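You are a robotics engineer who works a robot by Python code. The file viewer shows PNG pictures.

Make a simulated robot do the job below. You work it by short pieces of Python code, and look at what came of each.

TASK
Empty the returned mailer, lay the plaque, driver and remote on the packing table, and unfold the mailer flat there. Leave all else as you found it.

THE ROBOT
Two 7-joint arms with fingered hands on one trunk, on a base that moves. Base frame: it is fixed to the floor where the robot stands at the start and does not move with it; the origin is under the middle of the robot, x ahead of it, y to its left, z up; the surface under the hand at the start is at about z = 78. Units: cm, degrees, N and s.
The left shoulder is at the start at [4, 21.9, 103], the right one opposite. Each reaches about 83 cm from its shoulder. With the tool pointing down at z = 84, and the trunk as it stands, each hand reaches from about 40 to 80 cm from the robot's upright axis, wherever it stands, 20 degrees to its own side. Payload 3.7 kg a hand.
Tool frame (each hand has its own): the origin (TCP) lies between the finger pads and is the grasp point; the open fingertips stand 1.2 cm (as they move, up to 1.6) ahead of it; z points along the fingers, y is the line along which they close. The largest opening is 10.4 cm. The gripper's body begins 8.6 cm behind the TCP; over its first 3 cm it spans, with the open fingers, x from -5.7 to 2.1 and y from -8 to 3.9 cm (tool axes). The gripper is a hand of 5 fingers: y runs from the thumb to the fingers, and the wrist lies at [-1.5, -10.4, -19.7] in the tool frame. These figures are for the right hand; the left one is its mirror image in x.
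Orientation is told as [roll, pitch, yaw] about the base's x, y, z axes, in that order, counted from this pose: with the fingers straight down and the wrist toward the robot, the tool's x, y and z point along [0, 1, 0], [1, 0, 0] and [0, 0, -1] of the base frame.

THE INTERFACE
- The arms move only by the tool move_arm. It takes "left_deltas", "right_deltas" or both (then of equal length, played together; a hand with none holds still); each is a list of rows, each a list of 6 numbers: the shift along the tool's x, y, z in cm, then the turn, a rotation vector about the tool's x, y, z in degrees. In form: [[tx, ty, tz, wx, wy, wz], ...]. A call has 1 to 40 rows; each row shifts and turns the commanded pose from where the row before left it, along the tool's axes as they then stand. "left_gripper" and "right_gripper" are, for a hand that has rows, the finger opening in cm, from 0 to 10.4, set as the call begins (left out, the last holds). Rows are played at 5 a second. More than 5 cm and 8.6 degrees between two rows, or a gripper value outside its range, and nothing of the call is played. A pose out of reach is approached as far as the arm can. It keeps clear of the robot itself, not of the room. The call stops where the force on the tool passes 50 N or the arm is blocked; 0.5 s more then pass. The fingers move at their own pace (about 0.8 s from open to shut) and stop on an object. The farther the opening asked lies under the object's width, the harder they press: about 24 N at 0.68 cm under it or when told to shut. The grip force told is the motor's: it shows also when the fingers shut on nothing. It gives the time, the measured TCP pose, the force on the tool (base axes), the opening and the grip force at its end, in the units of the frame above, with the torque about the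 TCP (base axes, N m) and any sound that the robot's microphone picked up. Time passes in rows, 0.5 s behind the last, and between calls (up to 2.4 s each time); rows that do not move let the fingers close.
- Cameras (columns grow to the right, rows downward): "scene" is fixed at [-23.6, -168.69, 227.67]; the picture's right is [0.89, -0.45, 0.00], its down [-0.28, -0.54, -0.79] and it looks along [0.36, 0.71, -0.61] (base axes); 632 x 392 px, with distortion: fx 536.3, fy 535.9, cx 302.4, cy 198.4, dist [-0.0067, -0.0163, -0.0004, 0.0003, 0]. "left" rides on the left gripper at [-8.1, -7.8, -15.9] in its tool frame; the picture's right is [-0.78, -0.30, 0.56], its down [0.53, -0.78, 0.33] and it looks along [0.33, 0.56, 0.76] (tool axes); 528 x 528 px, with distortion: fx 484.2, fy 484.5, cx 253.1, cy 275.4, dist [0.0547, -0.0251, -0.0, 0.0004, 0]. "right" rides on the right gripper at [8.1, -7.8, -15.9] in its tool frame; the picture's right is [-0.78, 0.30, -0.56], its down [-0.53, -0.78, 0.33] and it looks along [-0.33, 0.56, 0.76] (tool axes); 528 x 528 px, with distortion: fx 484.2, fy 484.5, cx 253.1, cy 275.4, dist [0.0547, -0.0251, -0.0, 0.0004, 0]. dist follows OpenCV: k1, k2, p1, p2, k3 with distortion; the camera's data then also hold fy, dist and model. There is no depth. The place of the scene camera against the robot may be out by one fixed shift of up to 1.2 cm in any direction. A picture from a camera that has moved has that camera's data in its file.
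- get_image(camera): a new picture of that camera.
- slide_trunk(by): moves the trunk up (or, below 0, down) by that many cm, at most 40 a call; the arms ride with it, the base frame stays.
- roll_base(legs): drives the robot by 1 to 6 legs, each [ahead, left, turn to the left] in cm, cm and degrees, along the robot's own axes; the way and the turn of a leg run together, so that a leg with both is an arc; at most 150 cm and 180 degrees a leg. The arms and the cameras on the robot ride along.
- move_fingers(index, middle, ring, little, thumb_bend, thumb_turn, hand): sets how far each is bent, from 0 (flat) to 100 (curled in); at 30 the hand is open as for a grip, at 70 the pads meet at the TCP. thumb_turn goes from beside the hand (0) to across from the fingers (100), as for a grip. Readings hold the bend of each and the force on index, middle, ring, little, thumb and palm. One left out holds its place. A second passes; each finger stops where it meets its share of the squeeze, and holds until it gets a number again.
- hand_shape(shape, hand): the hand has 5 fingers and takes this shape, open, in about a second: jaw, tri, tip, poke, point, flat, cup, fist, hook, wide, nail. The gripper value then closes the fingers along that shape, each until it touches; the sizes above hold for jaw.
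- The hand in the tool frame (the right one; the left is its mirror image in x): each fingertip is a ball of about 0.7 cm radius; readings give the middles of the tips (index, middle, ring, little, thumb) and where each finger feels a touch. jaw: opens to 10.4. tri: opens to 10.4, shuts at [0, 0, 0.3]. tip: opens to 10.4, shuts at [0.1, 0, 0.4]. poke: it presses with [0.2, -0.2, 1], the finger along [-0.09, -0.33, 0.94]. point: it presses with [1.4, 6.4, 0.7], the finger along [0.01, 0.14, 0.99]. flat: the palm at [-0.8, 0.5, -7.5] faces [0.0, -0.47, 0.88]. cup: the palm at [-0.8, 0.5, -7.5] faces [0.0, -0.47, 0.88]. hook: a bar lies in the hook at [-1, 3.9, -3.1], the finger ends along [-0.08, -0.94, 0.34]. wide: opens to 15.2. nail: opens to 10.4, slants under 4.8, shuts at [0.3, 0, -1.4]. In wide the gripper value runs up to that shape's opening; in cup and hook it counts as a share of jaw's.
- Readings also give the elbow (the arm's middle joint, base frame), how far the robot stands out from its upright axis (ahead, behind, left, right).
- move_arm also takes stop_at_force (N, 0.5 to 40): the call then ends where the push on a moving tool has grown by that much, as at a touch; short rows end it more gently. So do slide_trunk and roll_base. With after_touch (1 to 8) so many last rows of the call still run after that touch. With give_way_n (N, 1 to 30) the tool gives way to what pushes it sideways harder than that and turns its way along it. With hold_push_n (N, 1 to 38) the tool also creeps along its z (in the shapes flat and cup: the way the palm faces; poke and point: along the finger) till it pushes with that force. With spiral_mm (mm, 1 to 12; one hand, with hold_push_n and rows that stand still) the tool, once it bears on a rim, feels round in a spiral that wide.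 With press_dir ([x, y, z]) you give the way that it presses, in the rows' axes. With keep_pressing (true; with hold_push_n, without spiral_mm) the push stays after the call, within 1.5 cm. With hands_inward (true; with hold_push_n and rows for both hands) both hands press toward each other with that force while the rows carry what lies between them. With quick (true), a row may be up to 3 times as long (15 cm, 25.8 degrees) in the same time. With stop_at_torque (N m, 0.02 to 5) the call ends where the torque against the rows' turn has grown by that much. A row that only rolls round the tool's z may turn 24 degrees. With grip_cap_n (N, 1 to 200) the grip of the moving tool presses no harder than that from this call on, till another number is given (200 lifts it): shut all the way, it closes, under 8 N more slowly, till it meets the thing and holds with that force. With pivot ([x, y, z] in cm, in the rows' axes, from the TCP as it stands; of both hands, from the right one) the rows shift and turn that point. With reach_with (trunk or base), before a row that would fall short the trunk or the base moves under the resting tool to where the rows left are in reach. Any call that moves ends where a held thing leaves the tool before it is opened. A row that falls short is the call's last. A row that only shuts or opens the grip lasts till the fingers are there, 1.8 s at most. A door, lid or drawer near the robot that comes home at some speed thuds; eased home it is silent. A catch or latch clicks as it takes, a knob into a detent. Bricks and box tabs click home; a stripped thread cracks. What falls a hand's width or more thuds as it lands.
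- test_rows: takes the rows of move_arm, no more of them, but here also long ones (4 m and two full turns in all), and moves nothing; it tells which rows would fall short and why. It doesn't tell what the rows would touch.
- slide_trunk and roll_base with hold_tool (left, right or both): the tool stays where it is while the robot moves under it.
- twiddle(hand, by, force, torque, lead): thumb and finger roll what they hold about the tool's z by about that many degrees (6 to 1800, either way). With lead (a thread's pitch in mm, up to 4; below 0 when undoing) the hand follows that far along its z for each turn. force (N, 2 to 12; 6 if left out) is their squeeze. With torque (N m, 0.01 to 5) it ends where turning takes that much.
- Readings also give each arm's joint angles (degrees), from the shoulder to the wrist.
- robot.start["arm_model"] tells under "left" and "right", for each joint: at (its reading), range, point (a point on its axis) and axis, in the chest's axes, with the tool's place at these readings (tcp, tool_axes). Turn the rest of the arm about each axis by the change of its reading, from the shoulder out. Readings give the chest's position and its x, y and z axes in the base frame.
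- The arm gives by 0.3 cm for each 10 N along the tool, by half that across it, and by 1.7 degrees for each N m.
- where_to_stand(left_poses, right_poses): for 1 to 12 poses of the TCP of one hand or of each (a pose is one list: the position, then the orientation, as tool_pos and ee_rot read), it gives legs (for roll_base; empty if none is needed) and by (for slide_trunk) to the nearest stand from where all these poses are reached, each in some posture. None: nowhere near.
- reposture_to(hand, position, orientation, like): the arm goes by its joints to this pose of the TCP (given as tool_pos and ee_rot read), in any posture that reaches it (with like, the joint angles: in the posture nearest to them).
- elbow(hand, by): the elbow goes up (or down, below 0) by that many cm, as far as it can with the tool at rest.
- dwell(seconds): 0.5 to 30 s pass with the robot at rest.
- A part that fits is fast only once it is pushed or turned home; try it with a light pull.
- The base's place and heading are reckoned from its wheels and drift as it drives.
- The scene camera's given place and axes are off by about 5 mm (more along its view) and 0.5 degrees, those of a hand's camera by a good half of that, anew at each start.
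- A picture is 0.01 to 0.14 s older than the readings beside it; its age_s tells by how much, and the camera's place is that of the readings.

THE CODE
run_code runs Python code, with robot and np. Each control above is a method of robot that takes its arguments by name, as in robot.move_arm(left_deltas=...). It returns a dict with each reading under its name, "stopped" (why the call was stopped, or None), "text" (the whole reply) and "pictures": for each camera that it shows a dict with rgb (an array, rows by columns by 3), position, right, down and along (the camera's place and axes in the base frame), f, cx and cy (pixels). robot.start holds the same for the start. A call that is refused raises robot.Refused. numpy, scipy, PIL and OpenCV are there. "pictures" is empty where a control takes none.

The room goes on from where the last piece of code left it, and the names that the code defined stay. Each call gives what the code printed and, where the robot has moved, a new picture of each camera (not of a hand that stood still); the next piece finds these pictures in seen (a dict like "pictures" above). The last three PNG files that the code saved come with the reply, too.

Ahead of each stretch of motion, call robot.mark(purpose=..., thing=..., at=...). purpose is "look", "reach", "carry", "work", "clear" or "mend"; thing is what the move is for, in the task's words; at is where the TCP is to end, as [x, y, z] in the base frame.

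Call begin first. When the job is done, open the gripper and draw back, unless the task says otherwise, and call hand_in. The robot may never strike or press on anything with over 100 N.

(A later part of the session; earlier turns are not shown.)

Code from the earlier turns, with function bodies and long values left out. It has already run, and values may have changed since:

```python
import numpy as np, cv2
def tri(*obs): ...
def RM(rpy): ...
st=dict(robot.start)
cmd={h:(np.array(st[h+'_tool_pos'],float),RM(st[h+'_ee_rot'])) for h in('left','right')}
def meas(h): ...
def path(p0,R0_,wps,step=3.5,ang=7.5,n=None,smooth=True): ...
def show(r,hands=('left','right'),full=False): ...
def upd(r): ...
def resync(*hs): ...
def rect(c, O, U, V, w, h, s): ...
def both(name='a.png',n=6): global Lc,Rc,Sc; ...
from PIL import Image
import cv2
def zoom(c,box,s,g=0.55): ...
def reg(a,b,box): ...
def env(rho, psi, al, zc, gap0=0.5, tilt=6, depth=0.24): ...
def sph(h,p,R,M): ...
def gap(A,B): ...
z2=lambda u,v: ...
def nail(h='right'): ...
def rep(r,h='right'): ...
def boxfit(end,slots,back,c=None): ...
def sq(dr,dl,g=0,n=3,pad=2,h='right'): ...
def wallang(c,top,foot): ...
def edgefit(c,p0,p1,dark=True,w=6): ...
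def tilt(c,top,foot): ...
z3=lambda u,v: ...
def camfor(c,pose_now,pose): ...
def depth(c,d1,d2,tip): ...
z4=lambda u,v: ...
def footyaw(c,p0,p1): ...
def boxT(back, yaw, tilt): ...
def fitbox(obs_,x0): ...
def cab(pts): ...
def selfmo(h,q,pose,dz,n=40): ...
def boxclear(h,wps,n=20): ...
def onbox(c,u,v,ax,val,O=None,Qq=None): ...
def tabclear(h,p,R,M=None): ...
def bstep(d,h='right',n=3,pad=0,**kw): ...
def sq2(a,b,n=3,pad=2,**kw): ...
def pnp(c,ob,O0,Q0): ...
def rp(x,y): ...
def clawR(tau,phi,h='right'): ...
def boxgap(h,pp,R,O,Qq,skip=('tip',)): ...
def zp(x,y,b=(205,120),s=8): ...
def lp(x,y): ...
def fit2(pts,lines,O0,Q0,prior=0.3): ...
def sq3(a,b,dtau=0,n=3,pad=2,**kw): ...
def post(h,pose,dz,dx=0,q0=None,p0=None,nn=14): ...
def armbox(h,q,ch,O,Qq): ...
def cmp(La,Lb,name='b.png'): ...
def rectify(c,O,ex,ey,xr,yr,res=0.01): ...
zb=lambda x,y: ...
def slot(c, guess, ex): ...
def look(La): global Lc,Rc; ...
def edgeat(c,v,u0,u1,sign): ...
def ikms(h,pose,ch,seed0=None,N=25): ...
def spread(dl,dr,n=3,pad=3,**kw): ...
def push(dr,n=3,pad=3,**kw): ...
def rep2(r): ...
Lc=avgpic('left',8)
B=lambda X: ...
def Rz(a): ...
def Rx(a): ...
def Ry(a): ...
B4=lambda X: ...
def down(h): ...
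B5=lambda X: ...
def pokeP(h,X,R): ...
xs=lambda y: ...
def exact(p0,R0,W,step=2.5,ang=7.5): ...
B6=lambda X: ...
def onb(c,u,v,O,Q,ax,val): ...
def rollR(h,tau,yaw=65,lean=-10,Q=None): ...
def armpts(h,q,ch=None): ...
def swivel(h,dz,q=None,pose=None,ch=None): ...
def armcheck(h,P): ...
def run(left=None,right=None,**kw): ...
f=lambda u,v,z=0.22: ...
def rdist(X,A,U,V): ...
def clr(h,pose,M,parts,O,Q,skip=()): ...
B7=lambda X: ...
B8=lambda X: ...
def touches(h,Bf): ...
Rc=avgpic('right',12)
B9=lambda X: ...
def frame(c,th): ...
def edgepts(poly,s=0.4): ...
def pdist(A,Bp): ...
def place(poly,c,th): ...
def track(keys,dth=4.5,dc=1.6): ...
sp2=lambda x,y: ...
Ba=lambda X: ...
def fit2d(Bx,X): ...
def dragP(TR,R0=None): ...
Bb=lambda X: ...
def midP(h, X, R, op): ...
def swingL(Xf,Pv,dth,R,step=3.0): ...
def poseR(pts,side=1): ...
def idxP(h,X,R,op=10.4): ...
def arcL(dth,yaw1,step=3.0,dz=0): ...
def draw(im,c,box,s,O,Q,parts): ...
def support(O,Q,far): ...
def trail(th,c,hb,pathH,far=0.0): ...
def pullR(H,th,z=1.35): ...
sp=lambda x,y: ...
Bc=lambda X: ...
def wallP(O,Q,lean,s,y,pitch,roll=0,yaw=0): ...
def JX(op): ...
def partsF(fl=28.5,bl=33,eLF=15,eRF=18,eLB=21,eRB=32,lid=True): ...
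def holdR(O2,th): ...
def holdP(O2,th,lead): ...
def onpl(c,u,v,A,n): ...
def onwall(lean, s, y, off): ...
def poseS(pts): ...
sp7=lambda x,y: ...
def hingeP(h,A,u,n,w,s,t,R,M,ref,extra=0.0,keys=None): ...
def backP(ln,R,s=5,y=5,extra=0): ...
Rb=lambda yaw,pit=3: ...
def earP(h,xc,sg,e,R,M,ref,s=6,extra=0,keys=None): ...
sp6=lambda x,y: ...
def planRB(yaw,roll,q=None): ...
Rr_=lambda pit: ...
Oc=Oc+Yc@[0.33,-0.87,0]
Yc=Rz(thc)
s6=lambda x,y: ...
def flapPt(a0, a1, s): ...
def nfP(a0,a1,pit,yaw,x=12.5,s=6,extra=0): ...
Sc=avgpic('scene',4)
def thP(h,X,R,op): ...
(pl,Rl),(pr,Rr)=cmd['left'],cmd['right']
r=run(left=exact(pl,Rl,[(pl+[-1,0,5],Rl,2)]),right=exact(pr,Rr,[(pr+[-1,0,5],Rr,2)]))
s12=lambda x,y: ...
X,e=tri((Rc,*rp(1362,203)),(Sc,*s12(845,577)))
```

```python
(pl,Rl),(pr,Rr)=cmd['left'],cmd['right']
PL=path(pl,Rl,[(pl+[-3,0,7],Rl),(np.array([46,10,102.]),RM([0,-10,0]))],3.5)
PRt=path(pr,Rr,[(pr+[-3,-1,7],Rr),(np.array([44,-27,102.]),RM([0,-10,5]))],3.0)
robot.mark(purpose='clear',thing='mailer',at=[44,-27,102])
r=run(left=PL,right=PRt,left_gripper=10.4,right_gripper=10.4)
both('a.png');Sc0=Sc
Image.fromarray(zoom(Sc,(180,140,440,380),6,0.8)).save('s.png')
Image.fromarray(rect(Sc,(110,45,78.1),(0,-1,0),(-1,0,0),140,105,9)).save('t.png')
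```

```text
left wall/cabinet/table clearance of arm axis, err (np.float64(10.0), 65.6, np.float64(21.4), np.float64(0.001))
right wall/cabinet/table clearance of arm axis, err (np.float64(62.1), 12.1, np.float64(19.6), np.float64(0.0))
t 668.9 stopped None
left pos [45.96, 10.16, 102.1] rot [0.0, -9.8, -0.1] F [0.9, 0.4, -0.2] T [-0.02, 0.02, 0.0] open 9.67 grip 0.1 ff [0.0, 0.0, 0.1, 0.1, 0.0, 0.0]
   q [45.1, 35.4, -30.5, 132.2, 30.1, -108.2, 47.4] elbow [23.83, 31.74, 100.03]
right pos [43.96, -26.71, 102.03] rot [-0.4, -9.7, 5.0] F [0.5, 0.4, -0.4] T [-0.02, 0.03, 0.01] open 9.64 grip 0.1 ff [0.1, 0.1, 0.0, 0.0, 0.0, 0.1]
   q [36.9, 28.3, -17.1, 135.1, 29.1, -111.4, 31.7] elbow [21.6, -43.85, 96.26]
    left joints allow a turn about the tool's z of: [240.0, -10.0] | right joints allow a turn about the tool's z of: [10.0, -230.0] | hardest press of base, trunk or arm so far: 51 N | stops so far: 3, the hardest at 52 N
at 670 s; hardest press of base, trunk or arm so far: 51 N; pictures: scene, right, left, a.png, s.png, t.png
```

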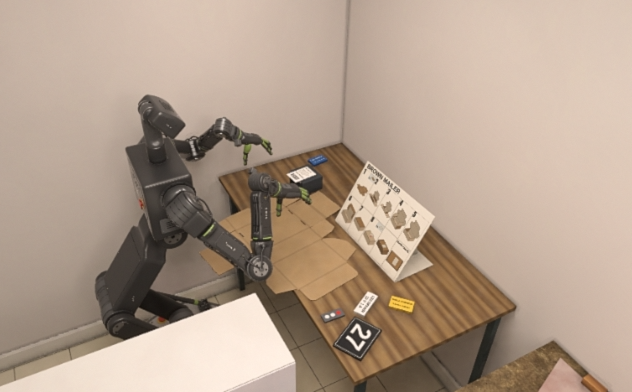

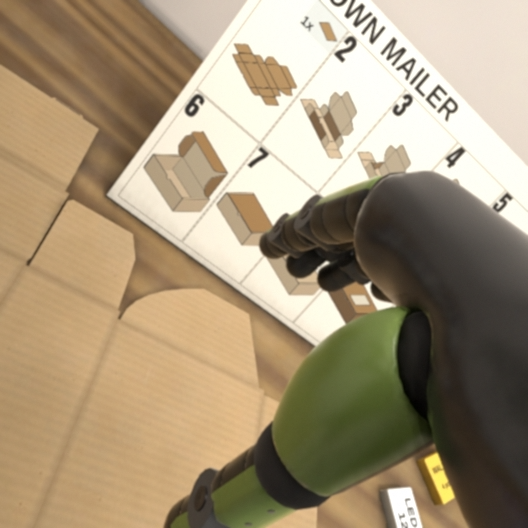

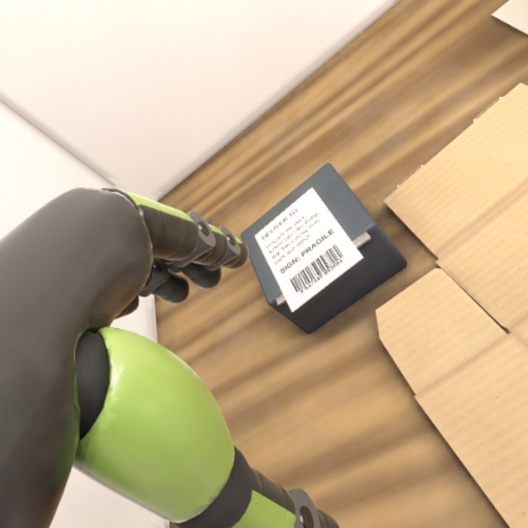

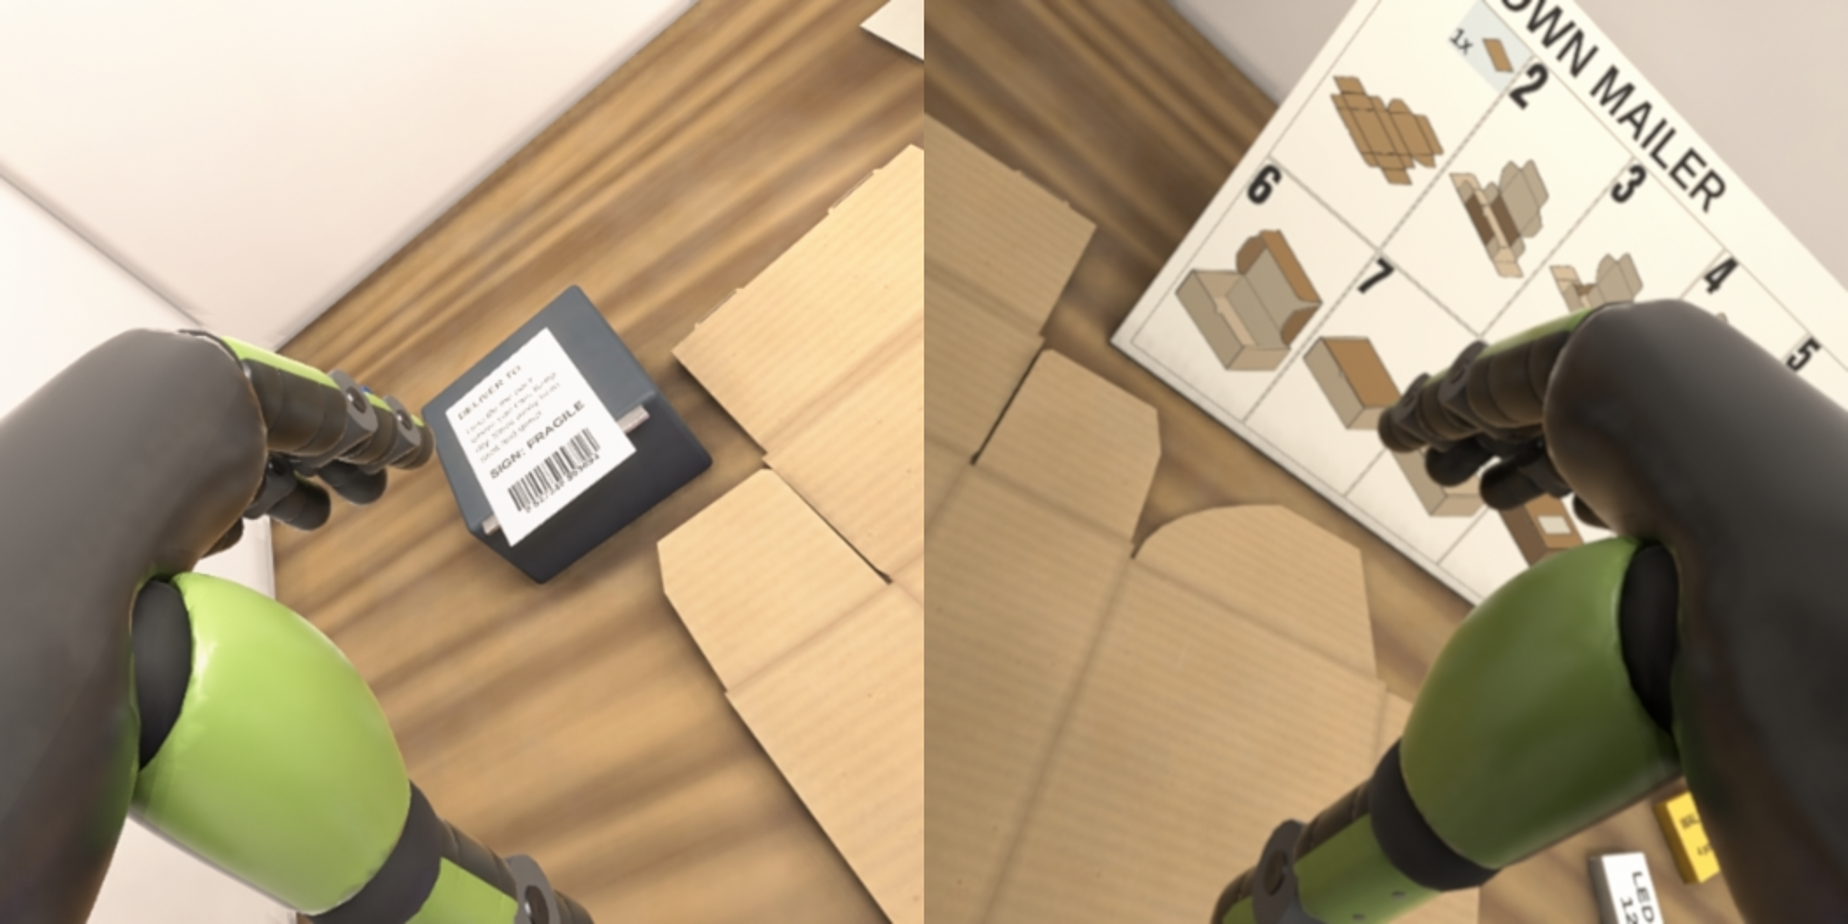

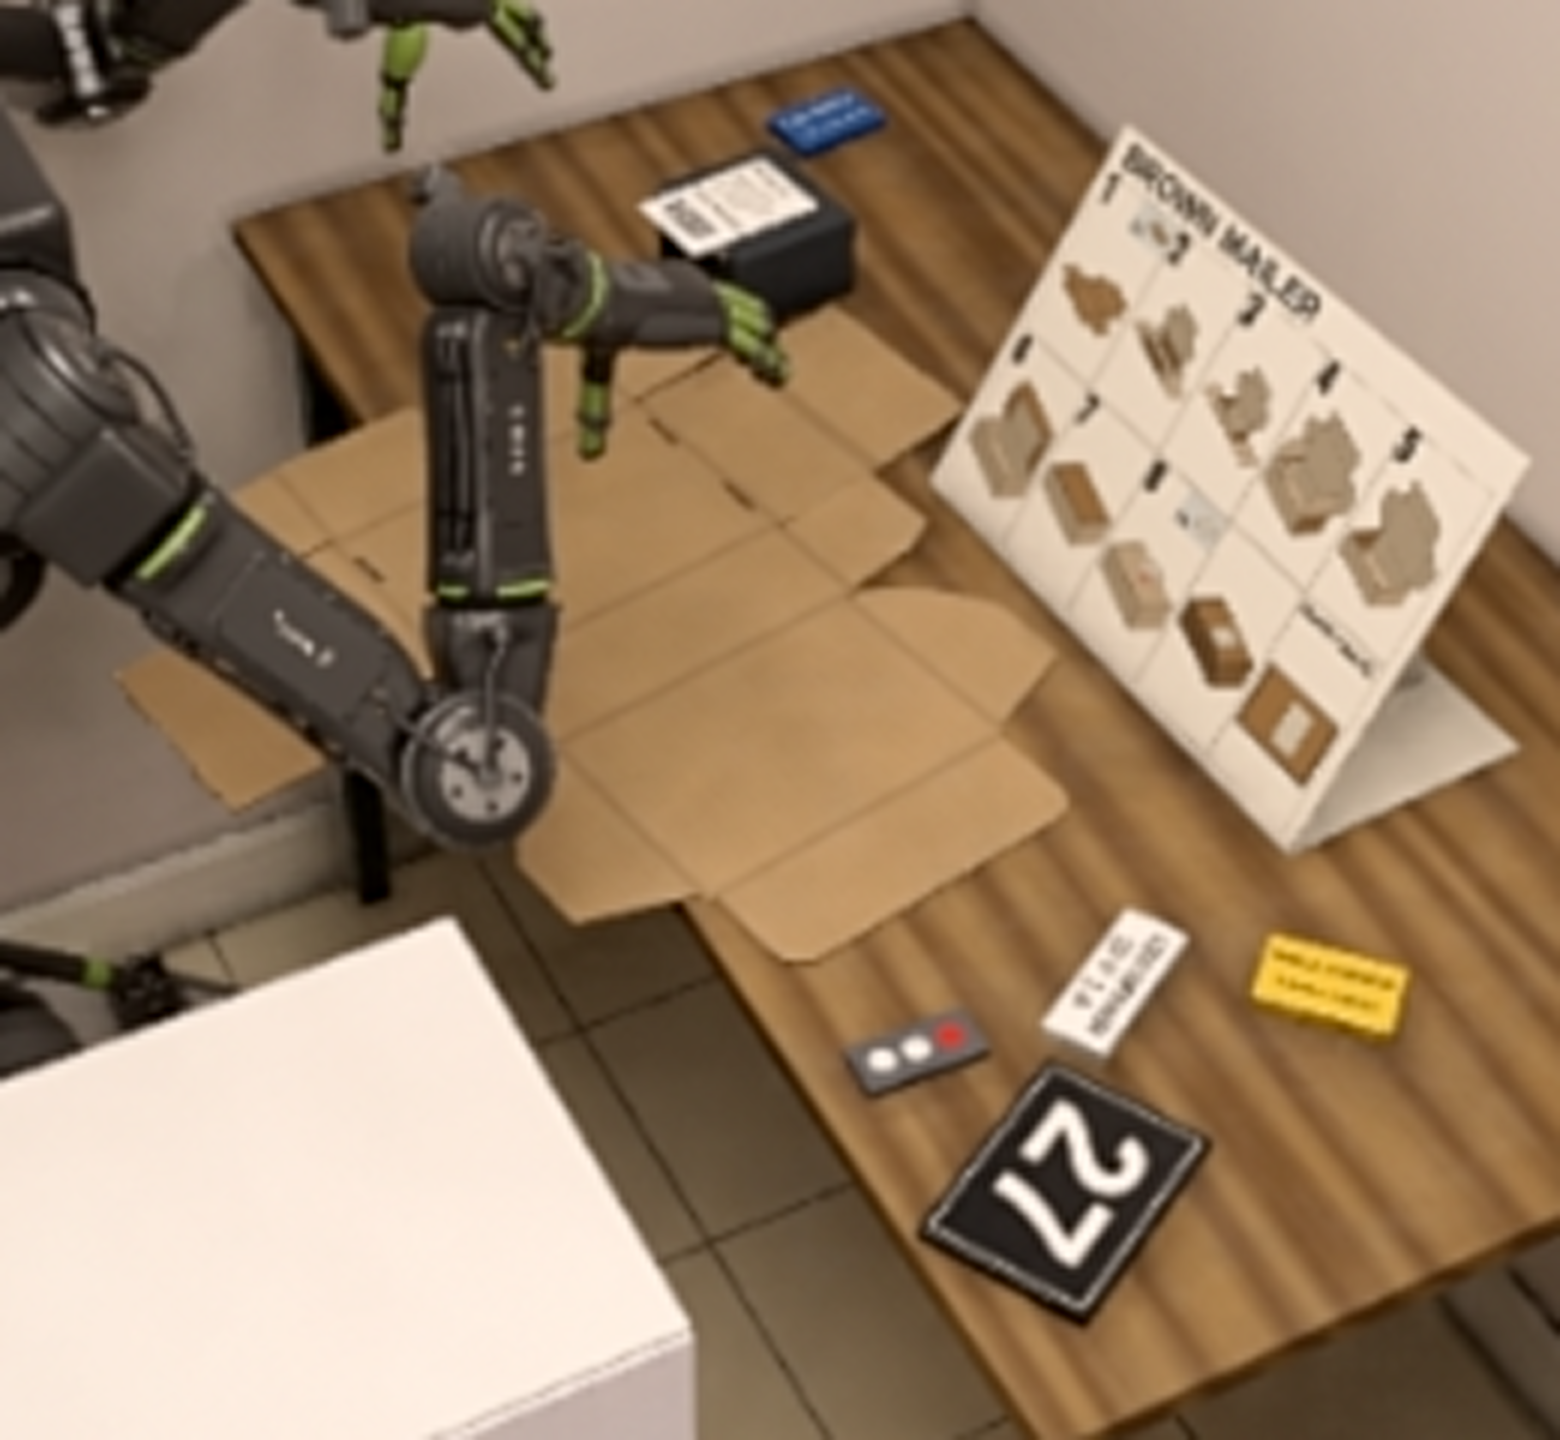

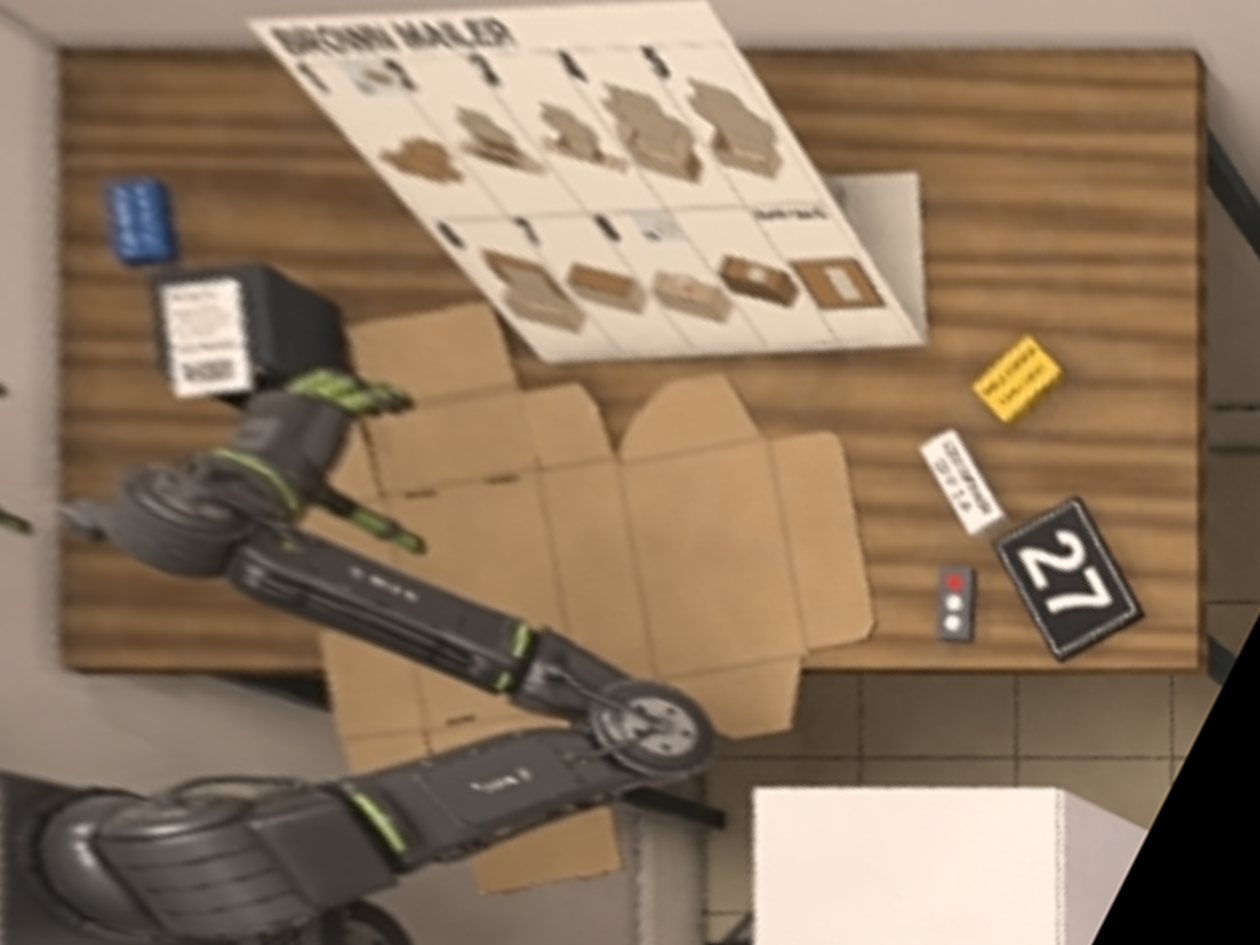

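```python
S0=robot.start['pictures']['scene']
a=zoom(S0,(200,120,540,392),2.7,0.8);b=zoom(Sc,(200,120,540,392),2.7,0.8)
Image.fromarray(np.hstack([a,b])).save('s.png')
g0=cv2.cvtColor(S0['rgb'],cv2.COLOR_RGB2GRAY).astype(np.float32);g1=cv2.cvtColor(Sc['rgb'],cv2.COLOR_RGB2GRAY).astype(np.float32)
for nm,(x0,y0,x1,y1) in {'blue':(306,152,330,168),'printer':(296,163,324,180),'card':(380,200,436,284),'yellow':(386,293,418,316)}.items():
    m=cv2.matchTemplate(g0[y0-8:y1+8,x0-8:x1+8],g1[y0:y1,x0:x1],cv2.TM_CCOEFF_NORMED);iy,ix=np.unravel_index(m.argmax(),m.shape);print(nm,ix-8,iy-8,round(float(m.max()),2))
print(st['text'][-420:])
```

```text
blue 0 0 0.9
printer 0 1 0.66
card 0 0 1.0
yellow 0 0 1.0
z of: [240.0, -10.0]
right joints allow a turn about the tool's z of: [10.0, -230.0]
trunk travel left (down, up): [-41.1, 6.0]
robot x, y, heading: [-0.66, -7.58, -0.8]
stands out: [53.4, 33.5, 46.9, 43.5]
chest position: [-0.33, -7.38, 117.54]
chest axes: [[0.9999, -0.0123, -0.002], [0.0123, 0.9999, 0.0002], [0.002, -0.0002, 1.0]]
hardest press of base, trunk or arm so far: 51 N
stops so far: 3, the hardest at 52 N
at 670 s; hardest press of base, trunk or arm so far: 51 N; pictures: s.png
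```

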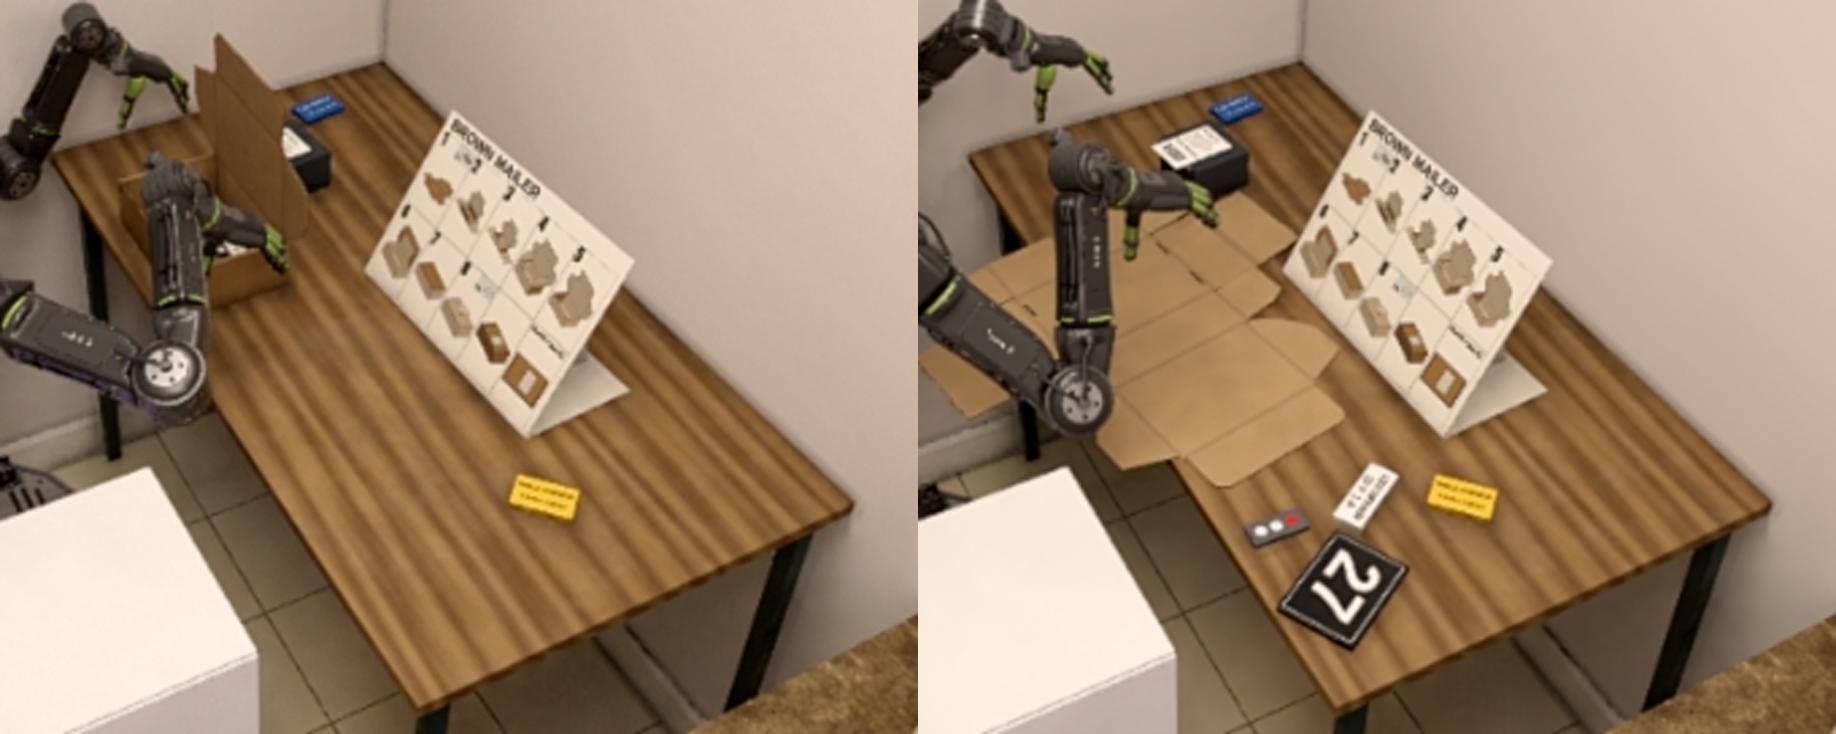

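Request:
hand_in()

```text
Handed in.
```

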